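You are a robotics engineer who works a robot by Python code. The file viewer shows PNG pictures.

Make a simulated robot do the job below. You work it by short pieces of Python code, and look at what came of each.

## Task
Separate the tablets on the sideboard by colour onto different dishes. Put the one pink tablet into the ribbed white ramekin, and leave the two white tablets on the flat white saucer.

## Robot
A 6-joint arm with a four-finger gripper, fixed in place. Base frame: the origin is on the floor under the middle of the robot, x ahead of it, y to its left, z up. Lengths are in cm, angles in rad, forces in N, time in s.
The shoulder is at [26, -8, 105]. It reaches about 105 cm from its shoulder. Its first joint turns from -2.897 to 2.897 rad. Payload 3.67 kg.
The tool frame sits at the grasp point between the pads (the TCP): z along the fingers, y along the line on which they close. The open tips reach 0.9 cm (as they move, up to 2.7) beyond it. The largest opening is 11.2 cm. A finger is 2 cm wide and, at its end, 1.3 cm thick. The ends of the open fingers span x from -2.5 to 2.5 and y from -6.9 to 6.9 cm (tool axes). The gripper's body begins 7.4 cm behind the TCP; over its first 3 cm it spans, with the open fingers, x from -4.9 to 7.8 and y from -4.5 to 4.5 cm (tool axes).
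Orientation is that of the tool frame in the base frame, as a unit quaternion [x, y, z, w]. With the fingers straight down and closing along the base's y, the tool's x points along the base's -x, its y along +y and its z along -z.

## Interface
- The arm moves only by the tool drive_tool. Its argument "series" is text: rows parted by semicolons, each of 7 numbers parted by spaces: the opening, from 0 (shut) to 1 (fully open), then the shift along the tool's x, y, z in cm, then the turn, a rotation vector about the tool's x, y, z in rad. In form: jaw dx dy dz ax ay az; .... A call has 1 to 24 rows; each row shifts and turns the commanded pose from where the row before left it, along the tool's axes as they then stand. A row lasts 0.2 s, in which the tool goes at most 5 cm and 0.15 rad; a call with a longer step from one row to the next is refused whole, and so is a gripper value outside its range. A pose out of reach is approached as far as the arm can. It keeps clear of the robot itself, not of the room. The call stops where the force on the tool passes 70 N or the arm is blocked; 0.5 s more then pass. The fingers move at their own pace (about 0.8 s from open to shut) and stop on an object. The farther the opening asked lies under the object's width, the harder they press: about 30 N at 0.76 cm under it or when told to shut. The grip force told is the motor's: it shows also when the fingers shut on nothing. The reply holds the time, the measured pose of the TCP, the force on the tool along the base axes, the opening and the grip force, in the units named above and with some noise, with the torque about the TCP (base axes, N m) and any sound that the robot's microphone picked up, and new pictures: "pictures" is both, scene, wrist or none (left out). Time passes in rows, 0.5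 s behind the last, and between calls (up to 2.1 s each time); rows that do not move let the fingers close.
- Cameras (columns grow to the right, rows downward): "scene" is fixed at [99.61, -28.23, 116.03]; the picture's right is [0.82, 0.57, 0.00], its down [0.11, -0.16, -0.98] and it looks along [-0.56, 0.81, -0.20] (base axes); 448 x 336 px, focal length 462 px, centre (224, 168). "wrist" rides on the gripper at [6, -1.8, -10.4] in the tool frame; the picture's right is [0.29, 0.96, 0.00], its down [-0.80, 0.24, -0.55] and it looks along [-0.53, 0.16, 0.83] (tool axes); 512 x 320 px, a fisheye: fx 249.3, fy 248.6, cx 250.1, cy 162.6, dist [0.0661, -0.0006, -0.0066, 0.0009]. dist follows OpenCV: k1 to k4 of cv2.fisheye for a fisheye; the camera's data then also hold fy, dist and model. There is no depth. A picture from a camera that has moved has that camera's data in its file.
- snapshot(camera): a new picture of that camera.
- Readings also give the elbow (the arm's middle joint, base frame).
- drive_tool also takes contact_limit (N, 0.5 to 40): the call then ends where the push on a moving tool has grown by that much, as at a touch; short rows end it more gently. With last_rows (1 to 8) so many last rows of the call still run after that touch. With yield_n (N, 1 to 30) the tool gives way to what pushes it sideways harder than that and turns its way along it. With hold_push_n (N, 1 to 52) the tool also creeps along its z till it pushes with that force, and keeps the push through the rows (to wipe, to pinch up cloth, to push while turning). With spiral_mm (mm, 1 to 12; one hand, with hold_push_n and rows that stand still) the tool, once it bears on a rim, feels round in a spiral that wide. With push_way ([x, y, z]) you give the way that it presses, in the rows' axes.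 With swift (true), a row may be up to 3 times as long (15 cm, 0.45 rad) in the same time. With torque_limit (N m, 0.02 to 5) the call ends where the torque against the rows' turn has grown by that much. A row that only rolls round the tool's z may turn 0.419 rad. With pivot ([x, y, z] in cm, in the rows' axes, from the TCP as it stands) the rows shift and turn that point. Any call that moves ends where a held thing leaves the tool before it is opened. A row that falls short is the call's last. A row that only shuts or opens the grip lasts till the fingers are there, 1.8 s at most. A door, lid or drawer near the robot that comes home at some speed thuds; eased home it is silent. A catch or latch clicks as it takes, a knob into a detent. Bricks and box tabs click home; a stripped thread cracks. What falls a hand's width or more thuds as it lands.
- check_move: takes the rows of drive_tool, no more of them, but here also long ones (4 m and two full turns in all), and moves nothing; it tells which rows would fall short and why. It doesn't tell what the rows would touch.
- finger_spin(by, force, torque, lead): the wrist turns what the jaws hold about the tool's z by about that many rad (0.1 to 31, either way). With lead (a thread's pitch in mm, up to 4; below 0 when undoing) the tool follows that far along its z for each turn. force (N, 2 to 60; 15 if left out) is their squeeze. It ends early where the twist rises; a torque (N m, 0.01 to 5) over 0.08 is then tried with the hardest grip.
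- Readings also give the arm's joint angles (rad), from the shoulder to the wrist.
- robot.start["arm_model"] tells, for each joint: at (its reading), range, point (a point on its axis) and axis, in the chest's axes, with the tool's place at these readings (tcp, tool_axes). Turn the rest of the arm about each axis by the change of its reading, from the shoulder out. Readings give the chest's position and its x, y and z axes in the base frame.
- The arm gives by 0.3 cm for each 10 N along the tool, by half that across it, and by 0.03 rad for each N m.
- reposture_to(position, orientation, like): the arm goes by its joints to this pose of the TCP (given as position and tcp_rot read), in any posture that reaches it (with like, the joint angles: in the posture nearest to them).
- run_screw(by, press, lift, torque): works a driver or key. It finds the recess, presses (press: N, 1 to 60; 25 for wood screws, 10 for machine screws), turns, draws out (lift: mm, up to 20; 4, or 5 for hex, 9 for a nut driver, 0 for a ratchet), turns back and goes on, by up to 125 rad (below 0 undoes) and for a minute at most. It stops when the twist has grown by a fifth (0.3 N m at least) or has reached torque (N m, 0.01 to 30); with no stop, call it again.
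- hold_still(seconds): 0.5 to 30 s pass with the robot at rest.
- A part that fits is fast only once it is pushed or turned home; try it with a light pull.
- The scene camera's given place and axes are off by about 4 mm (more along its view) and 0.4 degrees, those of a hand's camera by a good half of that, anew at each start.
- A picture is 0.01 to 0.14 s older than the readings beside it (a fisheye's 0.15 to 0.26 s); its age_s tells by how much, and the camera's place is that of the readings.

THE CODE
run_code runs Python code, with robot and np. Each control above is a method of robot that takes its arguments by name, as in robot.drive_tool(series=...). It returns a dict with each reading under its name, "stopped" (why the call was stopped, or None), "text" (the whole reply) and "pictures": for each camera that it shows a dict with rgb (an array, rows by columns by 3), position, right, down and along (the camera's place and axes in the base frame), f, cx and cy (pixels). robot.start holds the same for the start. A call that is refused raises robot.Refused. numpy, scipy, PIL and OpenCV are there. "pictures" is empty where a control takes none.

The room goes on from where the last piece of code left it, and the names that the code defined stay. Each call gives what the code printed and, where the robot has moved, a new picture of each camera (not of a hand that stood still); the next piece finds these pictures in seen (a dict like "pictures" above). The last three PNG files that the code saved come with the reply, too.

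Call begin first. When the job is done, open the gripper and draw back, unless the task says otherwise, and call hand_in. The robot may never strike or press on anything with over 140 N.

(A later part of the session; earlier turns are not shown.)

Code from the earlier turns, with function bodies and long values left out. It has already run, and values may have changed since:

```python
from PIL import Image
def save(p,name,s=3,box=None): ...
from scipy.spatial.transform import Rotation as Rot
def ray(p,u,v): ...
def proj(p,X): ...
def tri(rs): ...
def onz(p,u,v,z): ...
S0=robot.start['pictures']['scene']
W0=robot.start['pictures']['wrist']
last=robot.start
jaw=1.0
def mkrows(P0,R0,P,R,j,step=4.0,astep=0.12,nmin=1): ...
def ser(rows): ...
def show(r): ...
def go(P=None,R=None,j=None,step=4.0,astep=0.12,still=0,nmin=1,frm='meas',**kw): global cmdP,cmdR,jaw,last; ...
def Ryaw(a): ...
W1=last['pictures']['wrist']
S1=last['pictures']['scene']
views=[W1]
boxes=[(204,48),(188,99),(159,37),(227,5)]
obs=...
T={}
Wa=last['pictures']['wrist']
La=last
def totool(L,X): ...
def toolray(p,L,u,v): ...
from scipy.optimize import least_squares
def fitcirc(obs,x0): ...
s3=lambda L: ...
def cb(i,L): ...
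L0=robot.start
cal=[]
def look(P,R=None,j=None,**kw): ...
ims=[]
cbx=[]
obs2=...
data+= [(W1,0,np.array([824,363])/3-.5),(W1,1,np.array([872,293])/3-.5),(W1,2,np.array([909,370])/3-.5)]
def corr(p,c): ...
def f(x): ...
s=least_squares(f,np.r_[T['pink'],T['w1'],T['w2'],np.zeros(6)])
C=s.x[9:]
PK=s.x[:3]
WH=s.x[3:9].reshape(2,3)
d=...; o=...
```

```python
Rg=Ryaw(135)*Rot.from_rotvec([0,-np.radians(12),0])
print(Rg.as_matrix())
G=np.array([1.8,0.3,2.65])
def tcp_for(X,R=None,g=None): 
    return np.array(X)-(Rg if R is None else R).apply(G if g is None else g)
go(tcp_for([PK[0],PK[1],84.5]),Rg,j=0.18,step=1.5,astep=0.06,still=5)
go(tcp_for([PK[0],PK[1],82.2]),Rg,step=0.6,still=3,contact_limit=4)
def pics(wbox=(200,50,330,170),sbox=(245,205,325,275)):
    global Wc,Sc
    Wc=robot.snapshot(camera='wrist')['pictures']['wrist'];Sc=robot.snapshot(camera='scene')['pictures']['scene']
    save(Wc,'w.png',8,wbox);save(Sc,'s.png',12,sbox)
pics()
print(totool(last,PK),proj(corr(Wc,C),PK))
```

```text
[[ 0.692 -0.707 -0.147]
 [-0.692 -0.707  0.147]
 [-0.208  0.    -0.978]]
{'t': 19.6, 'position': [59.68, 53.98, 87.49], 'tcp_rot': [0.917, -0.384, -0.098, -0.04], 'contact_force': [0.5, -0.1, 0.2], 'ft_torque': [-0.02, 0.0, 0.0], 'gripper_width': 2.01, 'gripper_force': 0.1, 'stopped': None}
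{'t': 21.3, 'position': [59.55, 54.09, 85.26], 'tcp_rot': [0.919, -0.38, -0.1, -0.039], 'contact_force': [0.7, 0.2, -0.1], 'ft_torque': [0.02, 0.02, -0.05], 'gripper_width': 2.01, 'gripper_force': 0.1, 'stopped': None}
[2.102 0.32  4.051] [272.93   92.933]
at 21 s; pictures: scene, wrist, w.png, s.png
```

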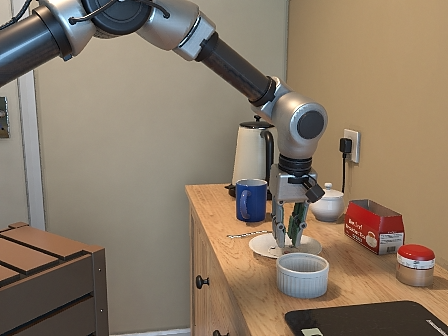

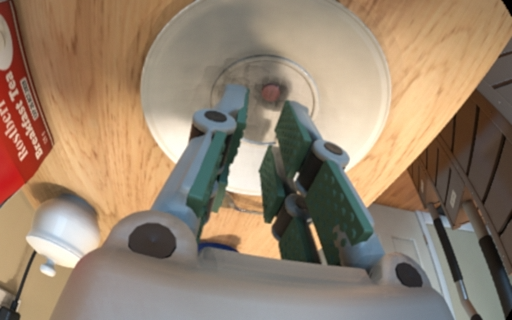

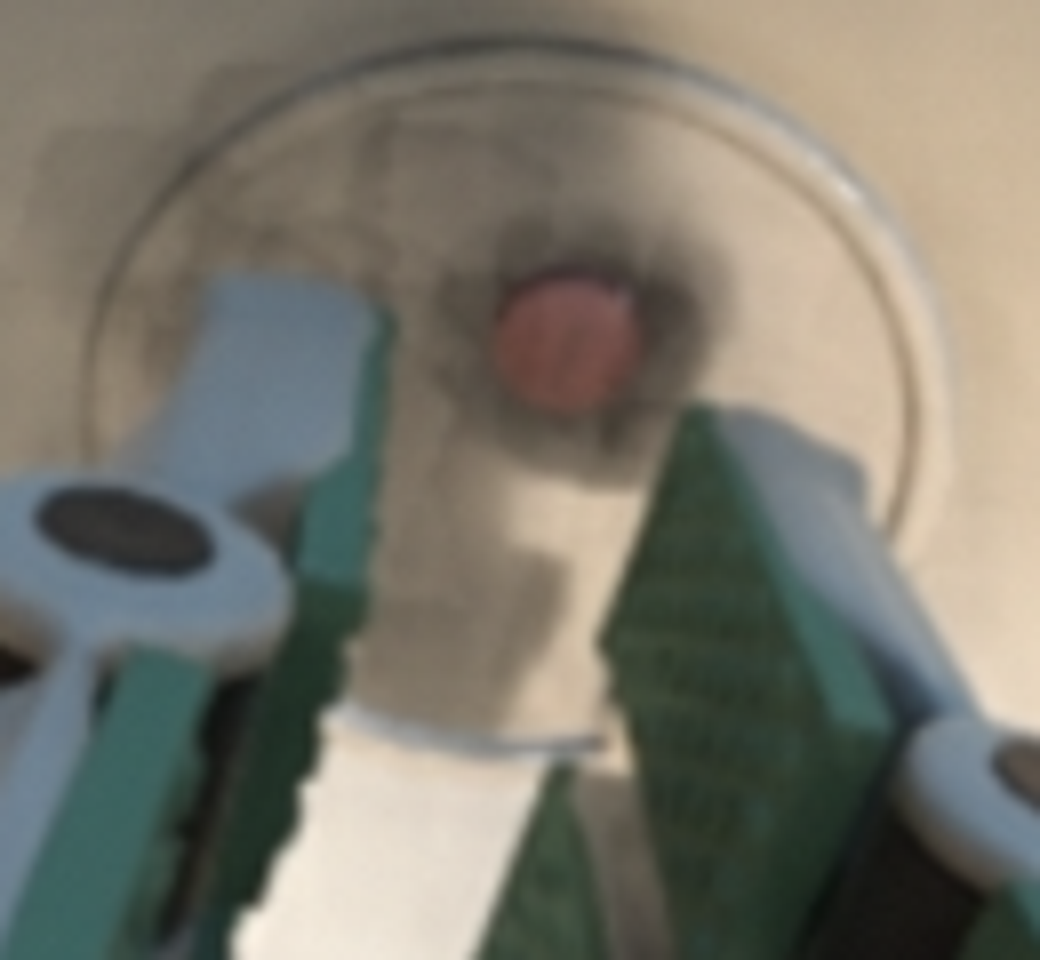

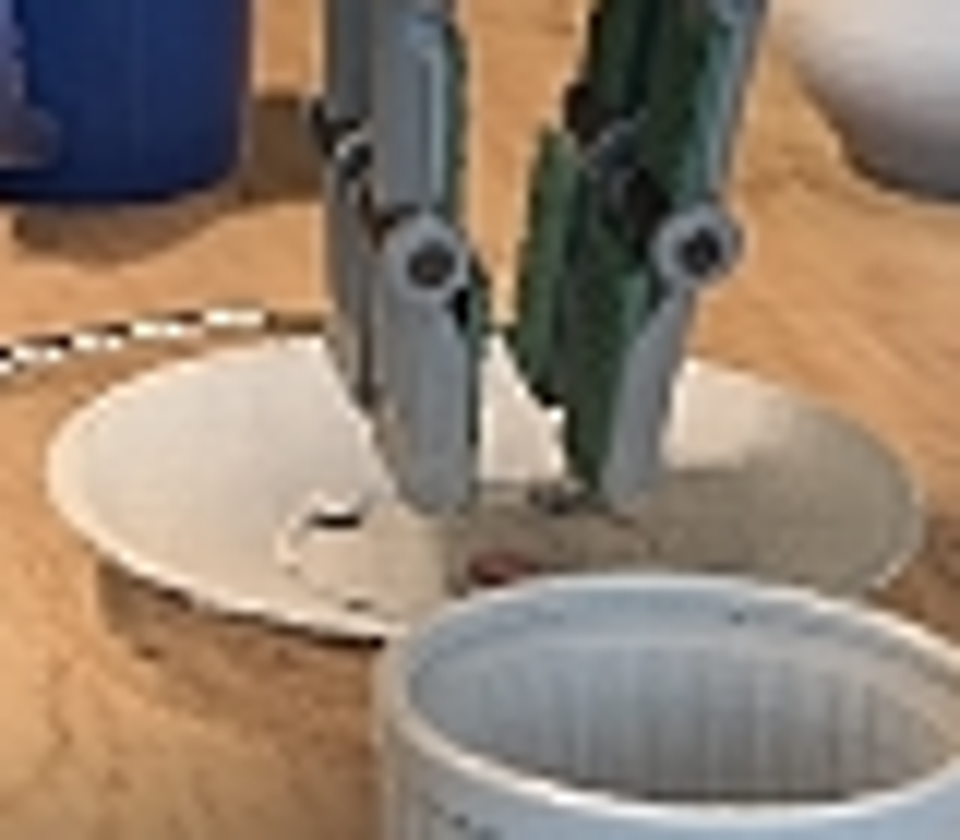

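```python
Wk=corr(Wc,C)
w8=lambda u,v:(200+u/8-.5,50+v/8-.5)
s12=lambda u,v:(245+u/12-.5,205+v/12-.5)
print('scene proj',proj(Sc,PK),s12(495,567),proj(Sc,WH[0]),s12(335,508),proj(Sc,WH[1]),s12(555,490))
X=onz(Wk,*w8(567,347),PK[2]);print(X,totool(last,X))
off=proj(Sc,X)-np.array(s12(495,565))
for a,b in [((398,318),(472,512)),((690,408),(600,512)),((600,640),(570,470))]:
    Y,e=tri([ray(Wk,*w8(*a)),ray(Sc,*(np.array(s12(*b))+off))]);print(Y,e,totool(last,Y))
    o,d=toolray(Wk,last,*w8(*a));print('   ',o+d*(2.65-o[2])/d[2])
```

```text
scene proj [291.272 249.623] (285.75, 251.75) [277.461 244.516] (272.4166666666667, 246.83333333333334) [295.425 243.399] (290.75, 245.33333333333334)
[60.225 53.145 80.855] [2.059 0.174 4.06 ]
[60.313 53.836 81.271] [np.float64(0.8430623750929876), np.float64(0.8430623750929599)] [ 1.554 -0.376  3.743]
    [ 2.323 -1.205  2.65 ]
[61.641 52.248 82.962] [np.float64(0.949502870199558), np.float64(0.9495028701995616)] [ 3.208 -0.181  1.651]
    [2.293 0.865 2.65 ]
[60.545 53.36  83.242] [np.float64(1.0131563509322792), np.float64(1.013156350932281)] [ 1.622 -0.193  1.711]
    [0.447 0.857 2.65 ]
at 21 s; pictures: none, as the robot has not moved
```

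```python
print(totool(last,Wc['position']),[totool(L,p['position']) for p,L in cal])
Ys=[]
for a,b in [((398,318),(600,512)),((690,408),(472,512))]:
    Y,e=tri([ray(Wk,*w8(*a)),ray(Sc,*(np.array(s12(*b))+off))]);print(Y,np.array(e),totool(last,Y));Ys.append(Y)
print('tablet rel. corner mid, tool axes',Rg.inv().apply(X-np.mean(Ys,0)),'yaw axes',Ryaw(135).inv().apply(X-np.mean(Ys,0)),np.linalg.norm(Ys[0]-Ys[1]))
```

```text
[  5.977  -2.084 -10.23 ] [array([  6.113,  -1.766, -10.272]), array([  5.867,  -1.723, -10.248]), array([  5.974,  -1.919, -10.321]), array([  6.179,  -1.954, -10.229])]
[61.671 53.817 81.983] [0.151 0.151] [ 2.354 -1.318  2.834]
[60.12  52.313 82.085] [0.055 0.055] [2.298 0.843 2.751]
tablet rel. corner mid, tool axes [-0.274  0.418  1.264] yaw axes [-0.531  0.418  1.179] 2.1639205455684665
at 21 s; pictures: none, as the robot has not moved
```

```python
def rel(d,j=None,n=1,still=3,**kw):
    global last,jaw
    if j is not None: jaw=j
    R=Rot.from_quat(last['tcp_rot'])
    dt=R.inv().apply(np.array(d,float))/n
    last=robot.drive_tool(series=ser([[jaw,*dt,0,0,0]]*n+[[jaw,0,0,0,0,0,0]]*still),**kw)
    show(last);return last
ex=Ryaw(135).apply([1,0,0]);ey=Ryaw(135).apply([0,1,0]);ez=np.array([0,0,1.])
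rel(0.4*ey+0.15*ex,n=2,still=1)
rel(-0.9*ez,n=5,contact_limit=3)
pics()
```

```text
{'t': 22.3, 'position': [58.99, 53.93, 85.08], 'tcp_rot': [0.919, -0.38, -0.1, -0.038], 'contact_force': [0.6, -0.7, 0.4], 'ft_torque': [0.0, 0.0, 0.0], 'gripper_width': 2.01, 'gripper_force': 0.1, 'stopped': None}
{'t': 24.0, 'position': [59.06, 53.84, 84.25], 'tcp_rot': [0.919, -0.38, -0.1, -0.039], 'contact_force': [1.0, -0.7, -0.5], 'ft_torque': [-0.03, -0.01, -0.02], 'gripper_width': 2.01, 'gripper_force': 0.1, 'stopped': None}
at 24 s; pictures: scene, wrist, w.png, s.png
```

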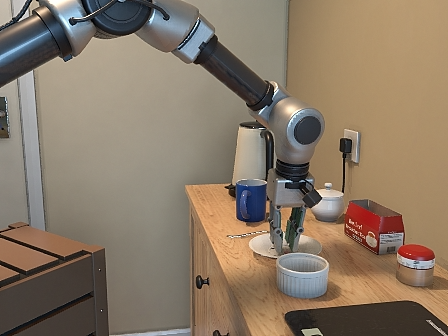

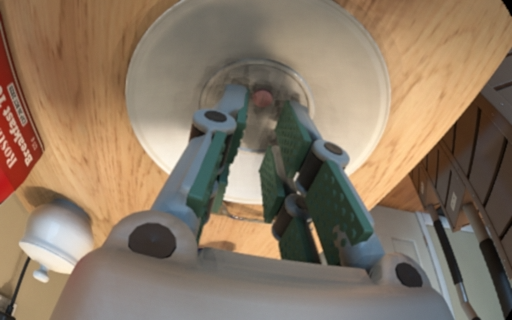

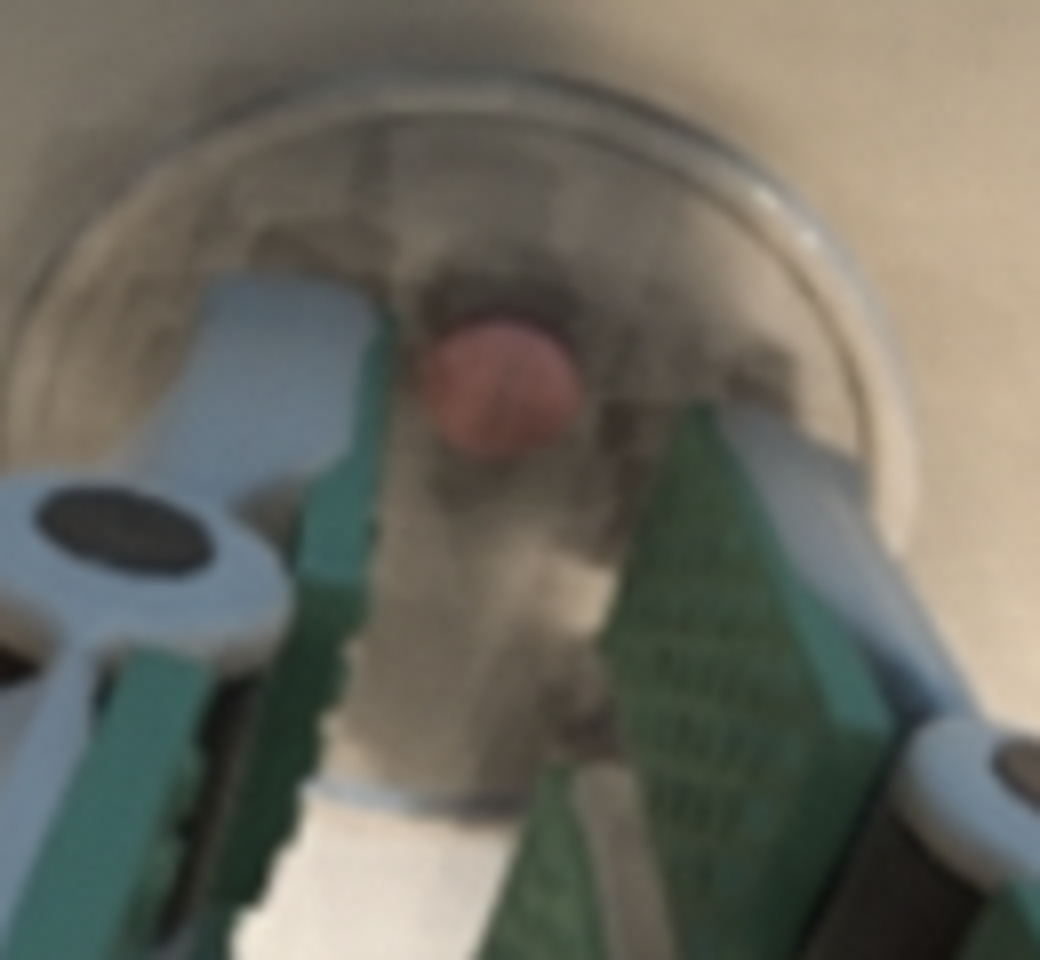

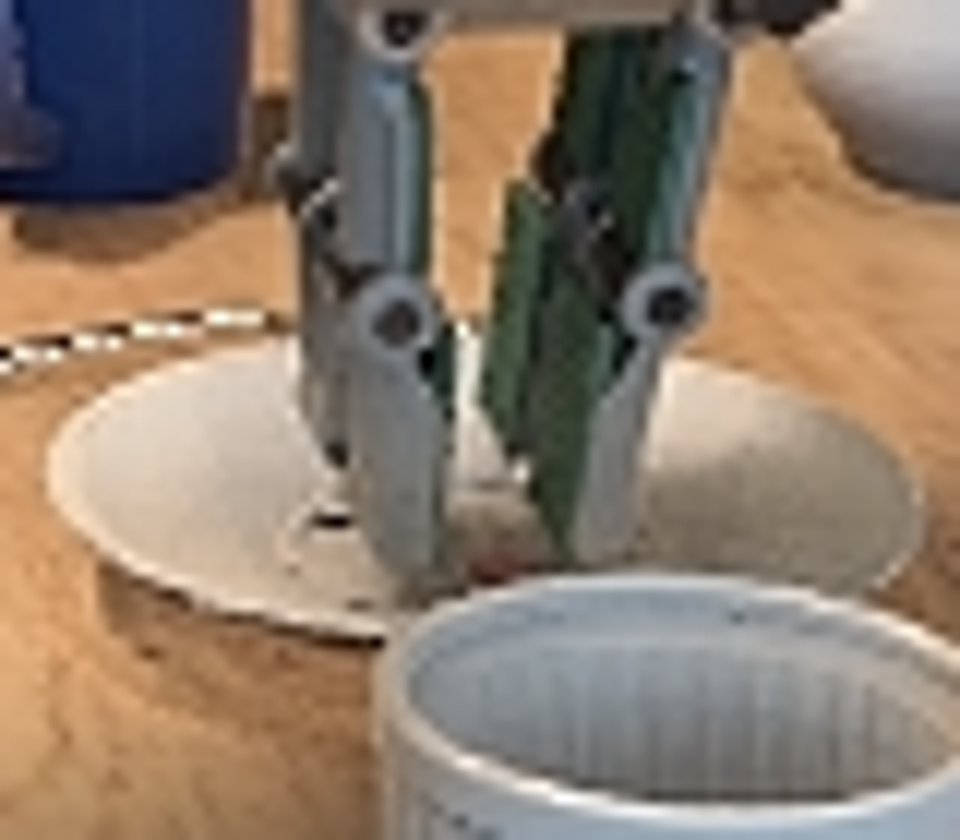

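```python
def camframe(p): return np.array(p['position']),np.array([p['right'],p['down'],p['along']]).T
o0,M0=camframe(Wk); Yc=[M0.T@(Y-o0) for Y in Ys]
def offs(uv,z=PK[2]):
    Wn=corr(Wc,C);o,M=camframe(Wn);Ym=o+M@np.mean(Yc,0)
    X=onz(Wn,*w8(*uv),z);d=Ryaw(135).inv().apply(X-Ym);print('tablet',X,'rel corner mid',d);return d
d=offs((502,388))
rel((d[0]+0.65)*ex+d[1]*ey,n=2,still=1)
r=rel(-1.0*ez,n=16,still=0,contact_limit=2.5);print(r['text'])
pics()
```

```text
tablet [60.097 52.918 80.855] rel corner mid [-0.39  -0.114  0.067]
{'t': 24.7, 'position': [59.55, 53.6, 84.41], 'tcp_rot': [0.919, -0.38, -0.1, -0.039], 'contact_force': [1.1, 0.3, -0.8], 'ft_torque': [0.02, -0.01, -0.02], 'gripper_width': 2.01, 'gripper_force': 0.0, 'stopped': None}
{'t': 27.4, 'position': [59.38, 53.77, 83.8], 'tcp_rot': [0.919, -0.38, -0.098, -0.039], 'contact_force': [-0.8, 0.5, -0.6], 'ft_torque': [0.03, 0.01, -0.01], 'gripper_width': 2.01, 'gripper_force': 0.0, 'stopped': "stopped in row 11: the force on the tool changed by as much as was asked; the commanded pose now lies on the row's line, as far along as the tool got"}
t: 27.4
position: [59.38, 53.77, 83.8]
tcp_rot: [0.919, -0.38, -0.098, -0.039]
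contact_force: [-0.8, 0.5, -0.6]
ft_torque: [0.03, 0.01, -0.01]
gripper_width: 2.01
gripper_force: 0.0
joint angles: [-1.101, 0.935, 0.0, 1.246, 0.258, 0.909, -1.408]
elbow: [42.56, 24.58, 126.85]
joints allow a turn about the tool's z of: [4.363, -1.571]
chest position: [26.24, 0.1, 104.88]
chest axes: [[1.0, 0.0, -0.0014], [0.0, 1.0, -0.0014], [0.0014, 0.0014, 1.0]]
stopped in row 11: the force on the tool changed by as much as was asked; the commanded pose now lies on the row's line, as far along as the tool got
at 27 s; pictures: scene, wrist, w.png, s.png
```

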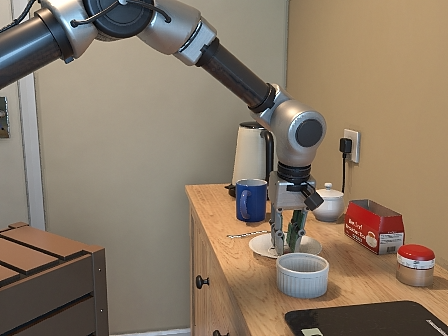

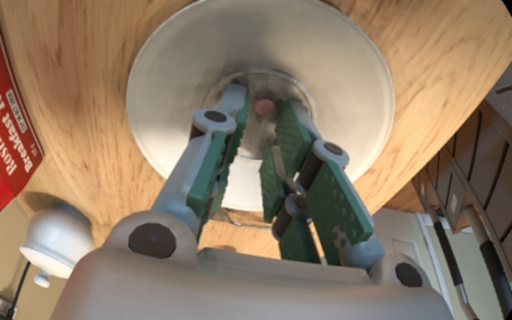

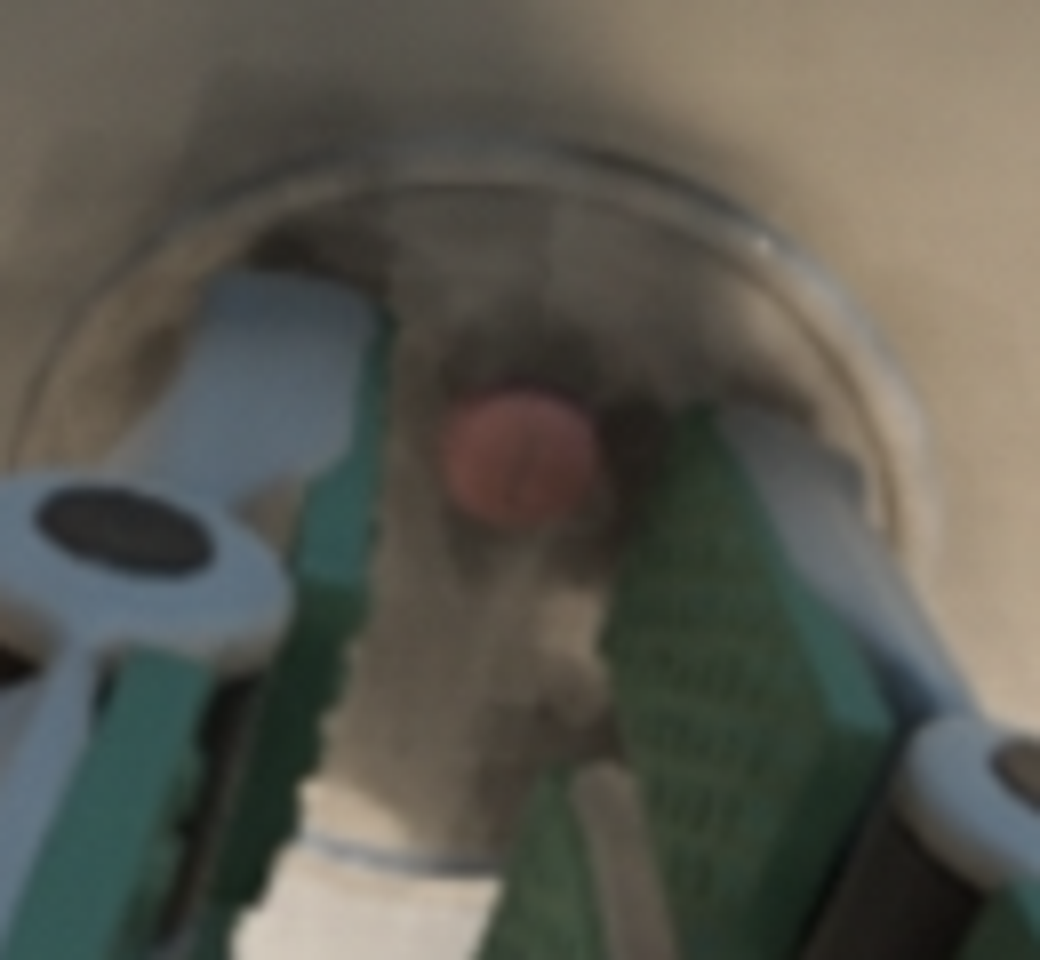

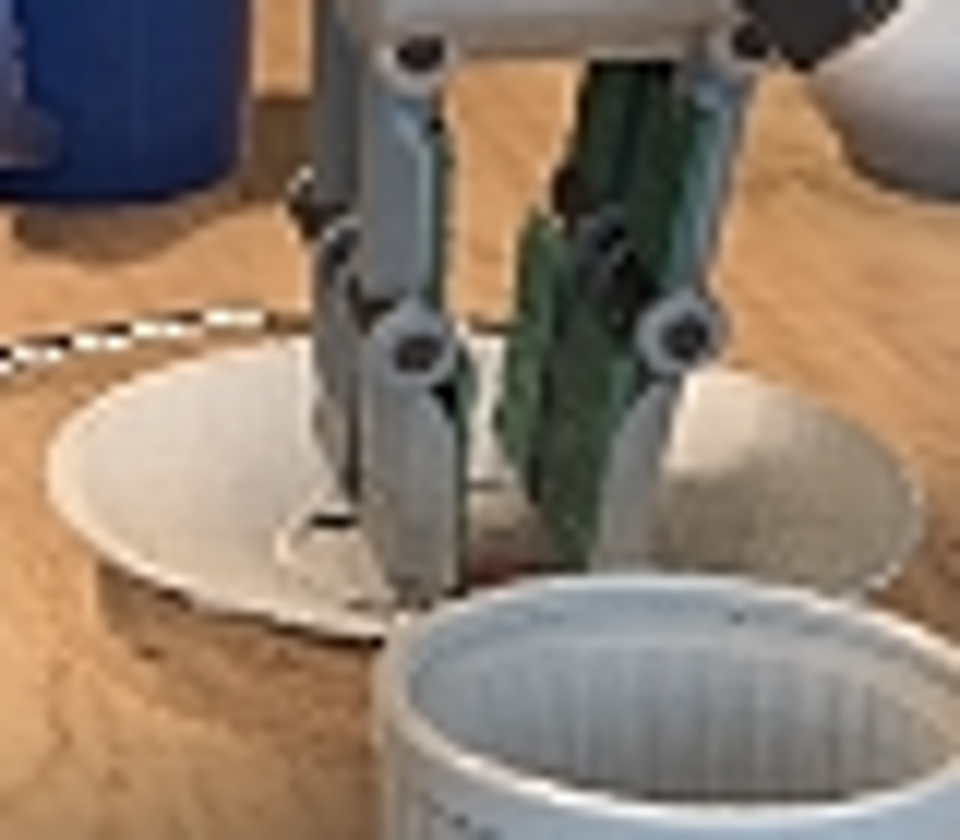

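```python
d=offs((522,462))
last=robot.hold_still(seconds=1.0);show(last)
rel(-0.06*ez,still=5)
rel(-0.06*ez,still=5)
```

```text
tablet [60.156 53.04  80.855] rel corner mid [-0.668  0.125 -0.348]
{'t': 28.4, 'position': [59.39, 53.77, 83.81], 'tcp_rot': [0.919, -0.38, -0.098, -0.039], 'contact_force': [-0.6, -0.4, -0.6], 'ft_torque': [-0.02, 0.04, 0.01], 'gripper_width': 2.01, 'gripper_force': 0.1, 'stopped': None}
{'t': 29.7, 'position': [59.35, 53.75, 83.79], 'tcp_rot': [0.919, -0.38, -0.097, -0.039], 'contact_force': [1.8, -0.2, 1.8], 'ft_torque': [0.01, -0.09, 0.02], 'gripper_width': 2.06, 'gripper_force': 0.1, 'stopped': None}
{'t': 31.0, 'position': [59.36, 53.76, 83.79], 'tcp_rot': [0.919, -0.38, -0.098, -0.039], 'contact_force': [0.2, -0.5, 2.5], 'ft_torque': [-0.03, -0.1, -0.01], 'gripper_width': 2.01, 'gripper_force': 0.0, 'stopped': None}
at 31 s; pictures: scene, wrist
```

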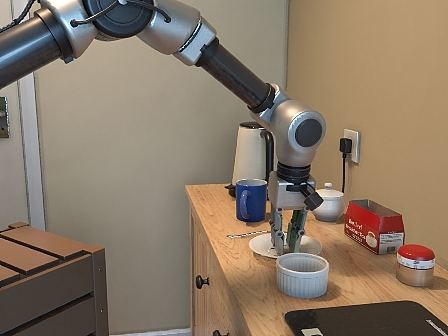

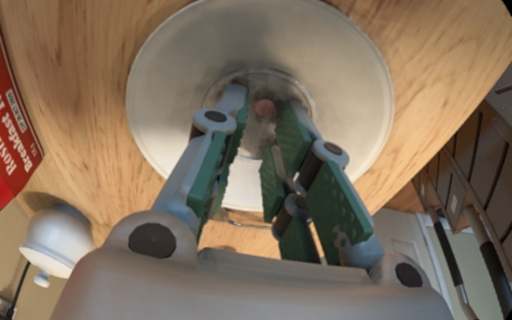

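```python
rel(0.15*ez,still=2)
rel(0.08*ey-0.1*ex,still=3)
rel([0,0,0],j=1.4/11.2,still=5)
pics()
```

```text
{'t': 31.7, 'position': [59.35, 53.78, 83.8], 'tcp_rot': [0.919, -0.38, -0.098, -0.039], 'contact_force': [0.1, -0.1, 0.6], 'ft_torque': [-0.04, -0.02, -0.01], 'gripper_width': 2.01, 'gripper_force': 0.0, 'stopped': None}
{'t': 32.6, 'position': [59.26, 53.77, 83.77], 'tcp_rot': [0.919, -0.38, -0.098, -0.039], 'contact_force': [-0.1, 0.1, 0.3], 'ft_torque': [-0.01, 0.03, 0.01], 'gripper_width': 2.01, 'gripper_force': 0.1, 'stopped': None}
{'t': 34.4, 'position': [59.28, 53.85, 83.67], 'tcp_rot': [0.919, -0.38, -0.098, -0.041], 'contact_force': [-1.1, 0.6, 0.8], 'ft_torque': [-0.03, 0.03, -0.01], 'gripper_width': 1.42, 'gripper_force': 0.1, 'stopped': None}
at 34 s; pictures: scene, wrist, w.png, s.png
```

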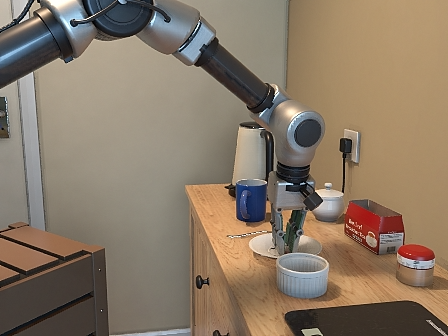

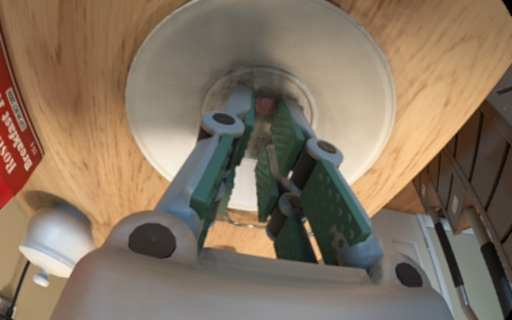

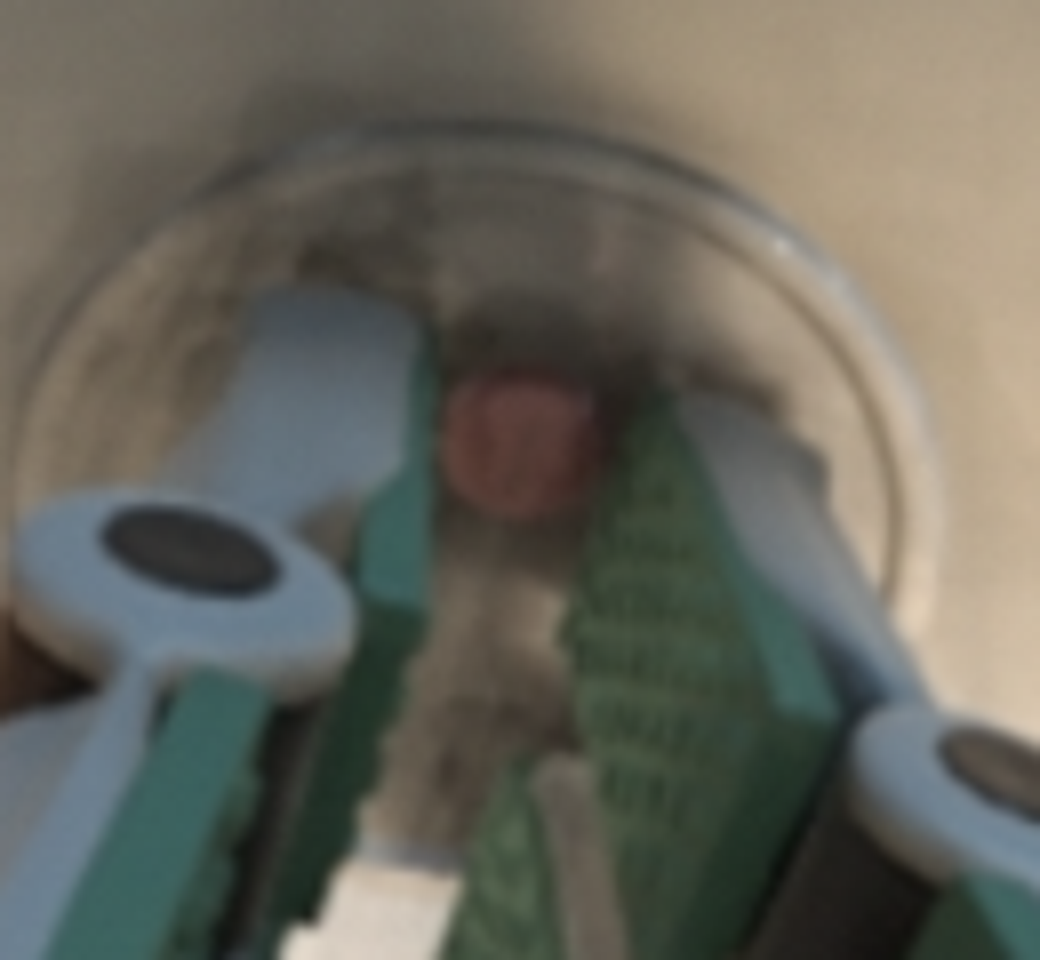

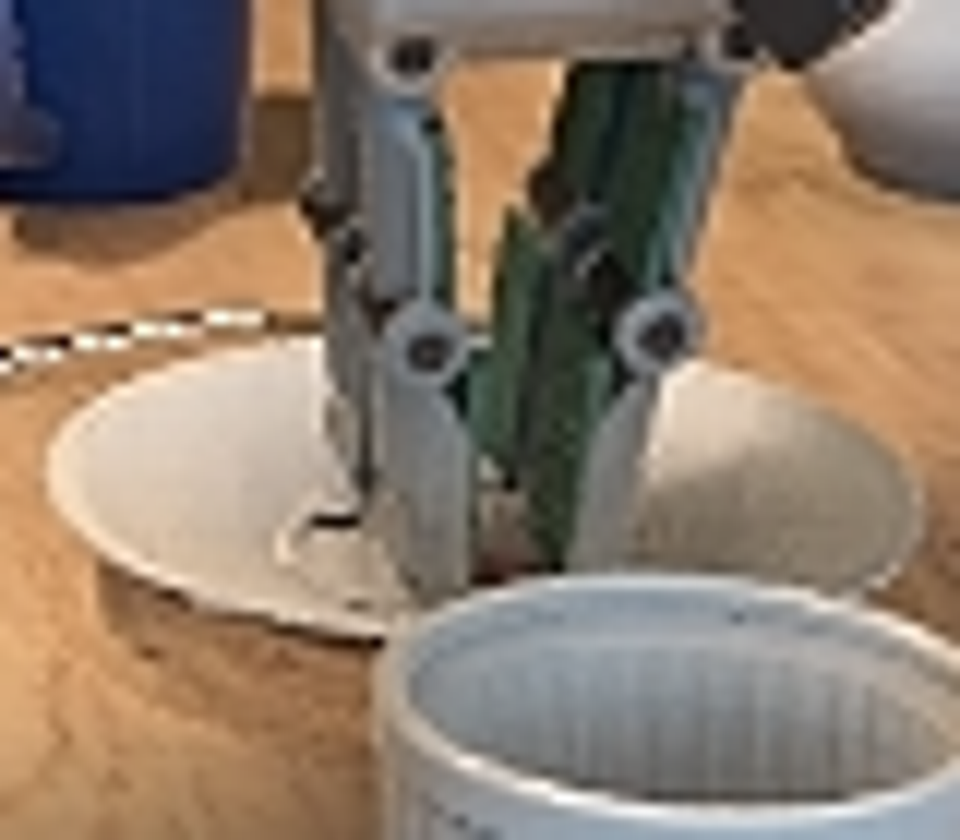

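```python
rel([0,0,0],j=0.75/11.2,still=6)
pics()
```

```text
{'t': 36.4, 'position': [59.26, 53.8, 83.71], 'tcp_rot': [0.919, -0.38, -0.099, -0.04], 'contact_force': [-0.3, 0.0, -0.5], 'ft_torque': [0.0, 0.02, 0.0], 'gripper_width': 1.04, 'gripper_force': 16.9, 'stopped': None}
at 36 s; pictures: scene, wrist, w.png, s.png
```

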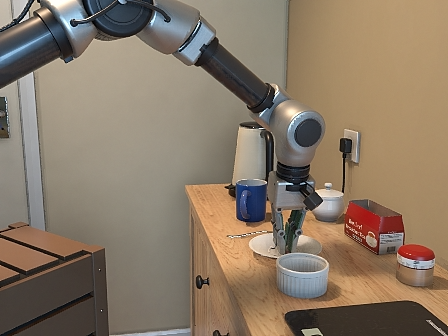

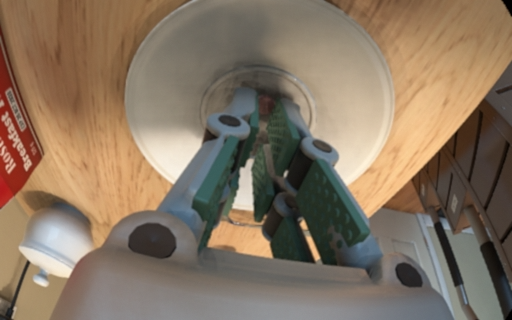

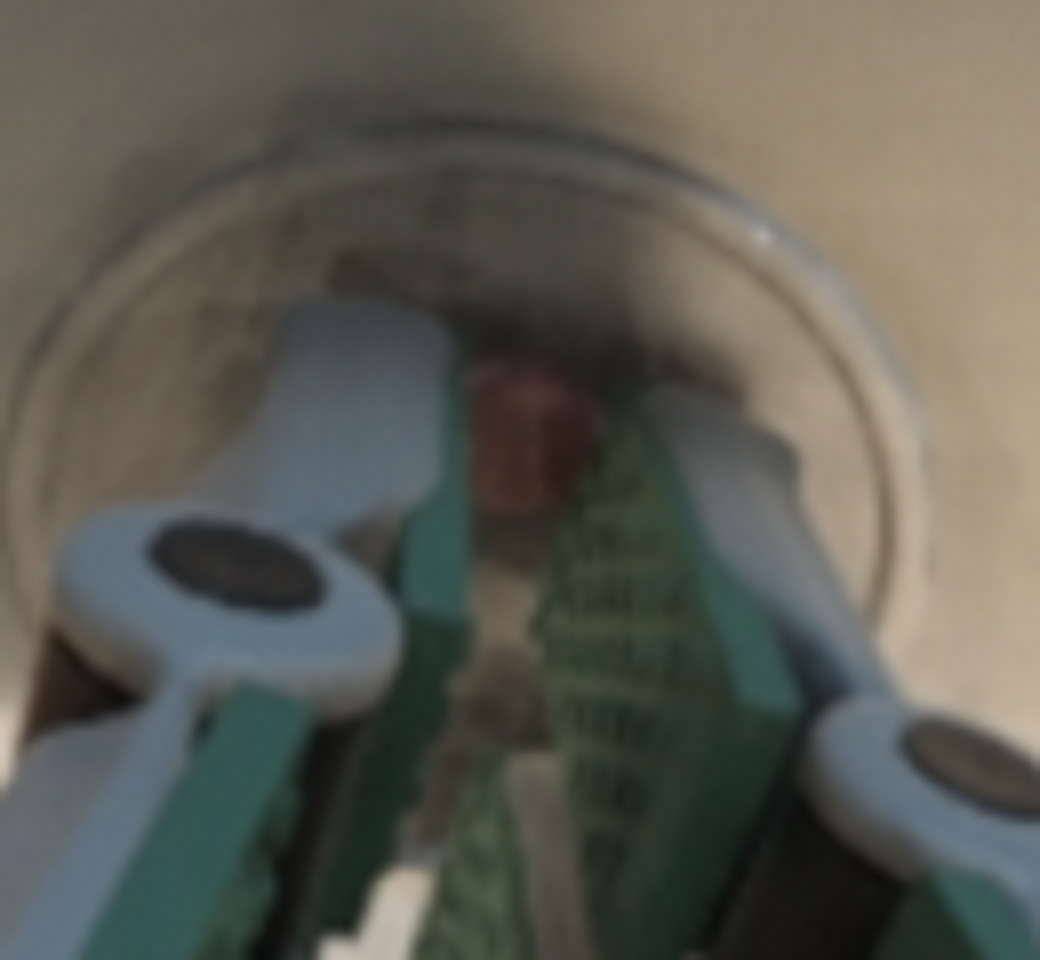

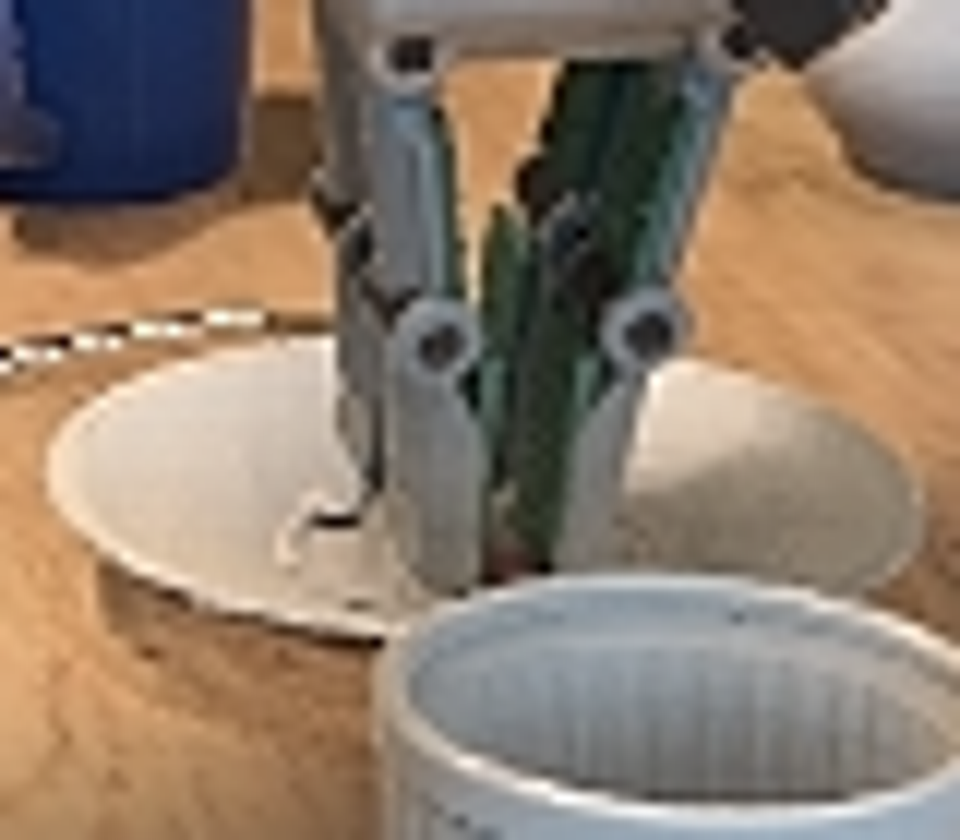

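```python
rel(1.2*ez,n=6,still=3)
pics()
```

```text
{'t': 38.3, 'position': [59.25, 53.77, 85.1], 'tcp_rot': [0.919, -0.379, -0.099, -0.04], 'contact_force': [-0.1, -0.1, -1.0], 'ft_torque': [0.01, -0.05, -0.01], 'gripper_width': 1.04, 'gripper_force': 17.1, 'stopped': None}
at 38 s; pictures: scene, wrist, w.png, s.png
```

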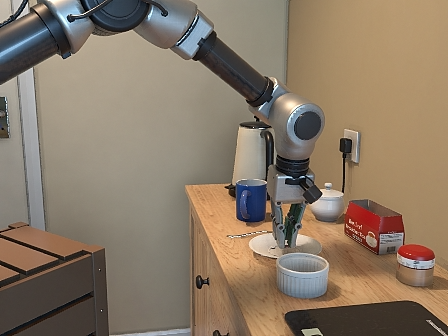

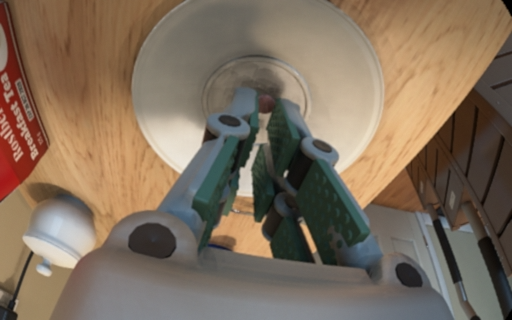

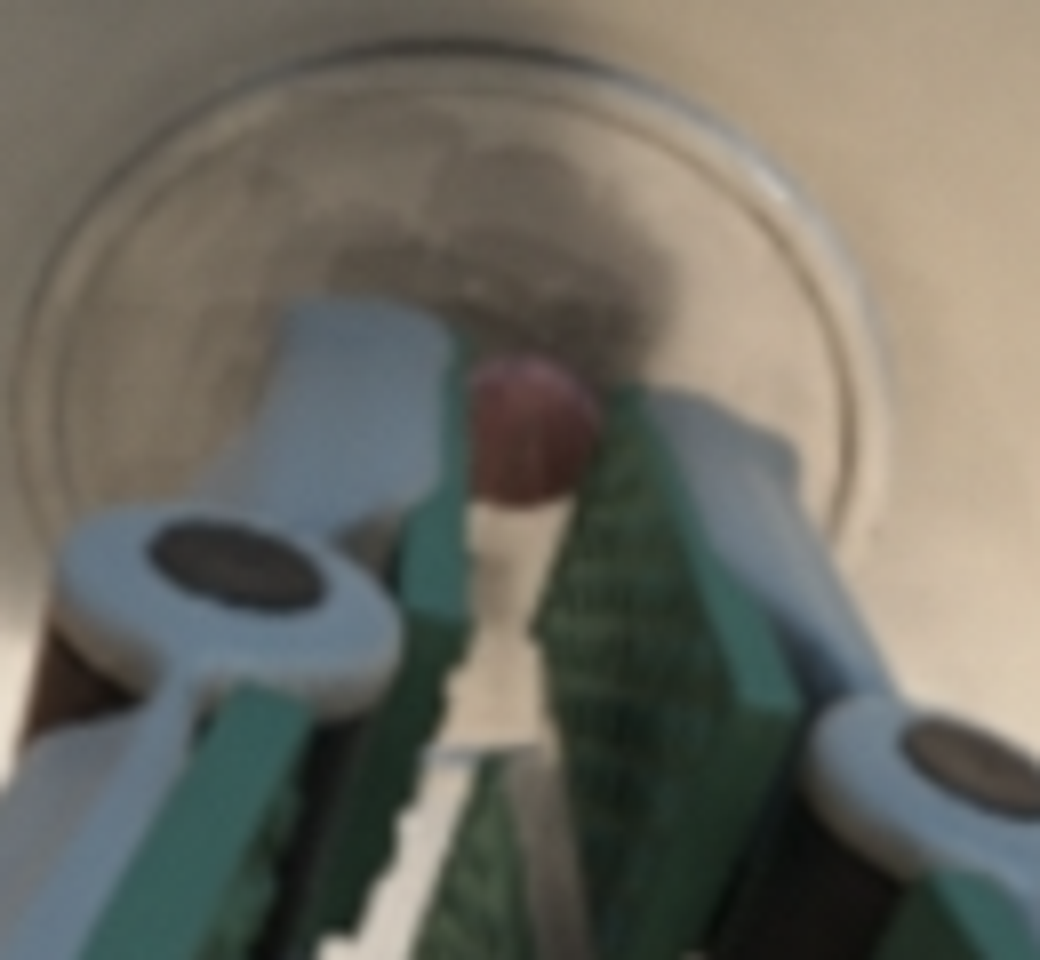

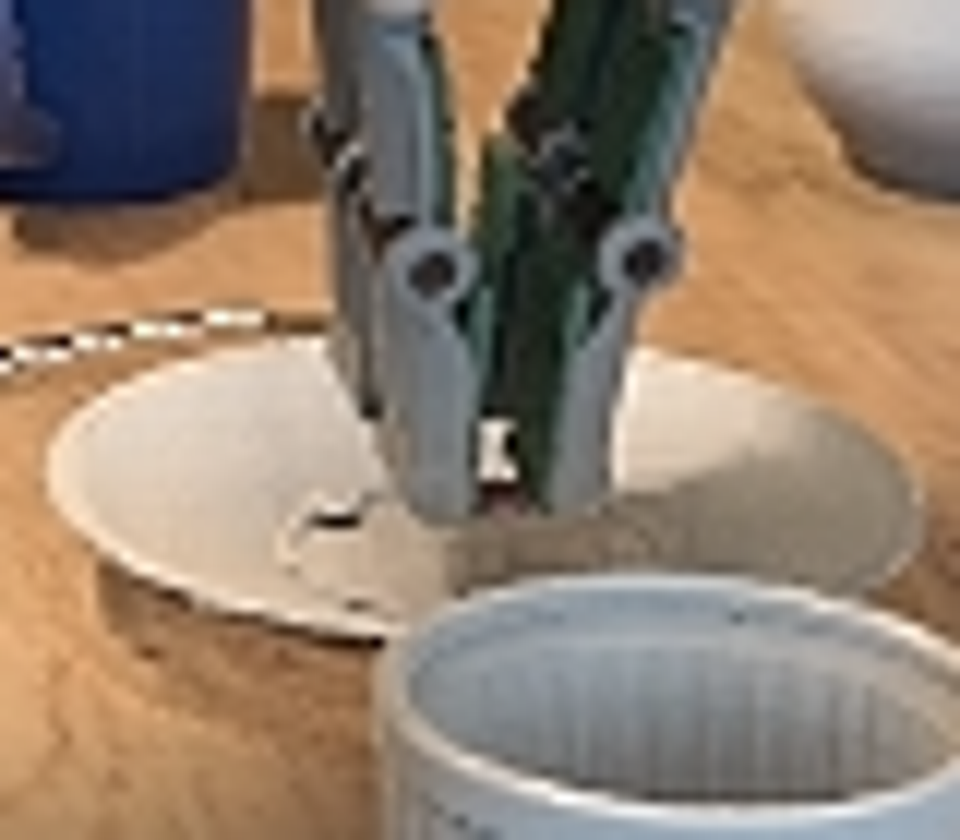

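```python
rel(6.5*ez,n=7,still=1)
Rv=Ryaw(135)
p1=look([62,49.5,92],Rv,step=1.2,astep=0.04)
p2=look([65.5,45,91.5],Rv,step=1.2)
save(p1,'a.png',5,(130,0,400,200));save(p2,'b.png',5,(130,0,400,200))
save(robot.snapshot(camera='scene')['pictures']['scene'],'s.png',8,(240,180,360,310))
```

```text
{'t': 40.2, 'position': [59.49, 53.94, 91.52], 'tcp_rot': [0.919, -0.379, -0.098, -0.041], 'contact_force': [0.7, 0.3, 1.2], 'ft_torque': [0.0, 0.02, -0.01], 'gripper_width': 1.04, 'gripper_force': 17.6, 'stopped': None}
{'t': 42.3, 'position': [61.91, 49.31, 92.11], 'tcp_rot': [0.924, -0.383, 0.002, 0.003], 'contact_force': [0.0, 0.0, 0.2], 'ft_torque': [-0.01, 0.0, -0.01], 'gripper_width': 1.04, 'gripper_force': 17.7, 'stopped': None}
{'t': 44.1, 'position': [65.51, 45.13, 91.55], 'tcp_rot': [0.924, -0.383, -0.001, 0.0], 'contact_force': [0.1, 0.0, 0.0], 'ft_torque': [0.0, 0.02, 0.05], 'gripper_width': 1.04, 'gripper_force': 17.1, 'stopped': None}
at 44 s; pictures: scene, wrist, a.png, b.png, s.png
```

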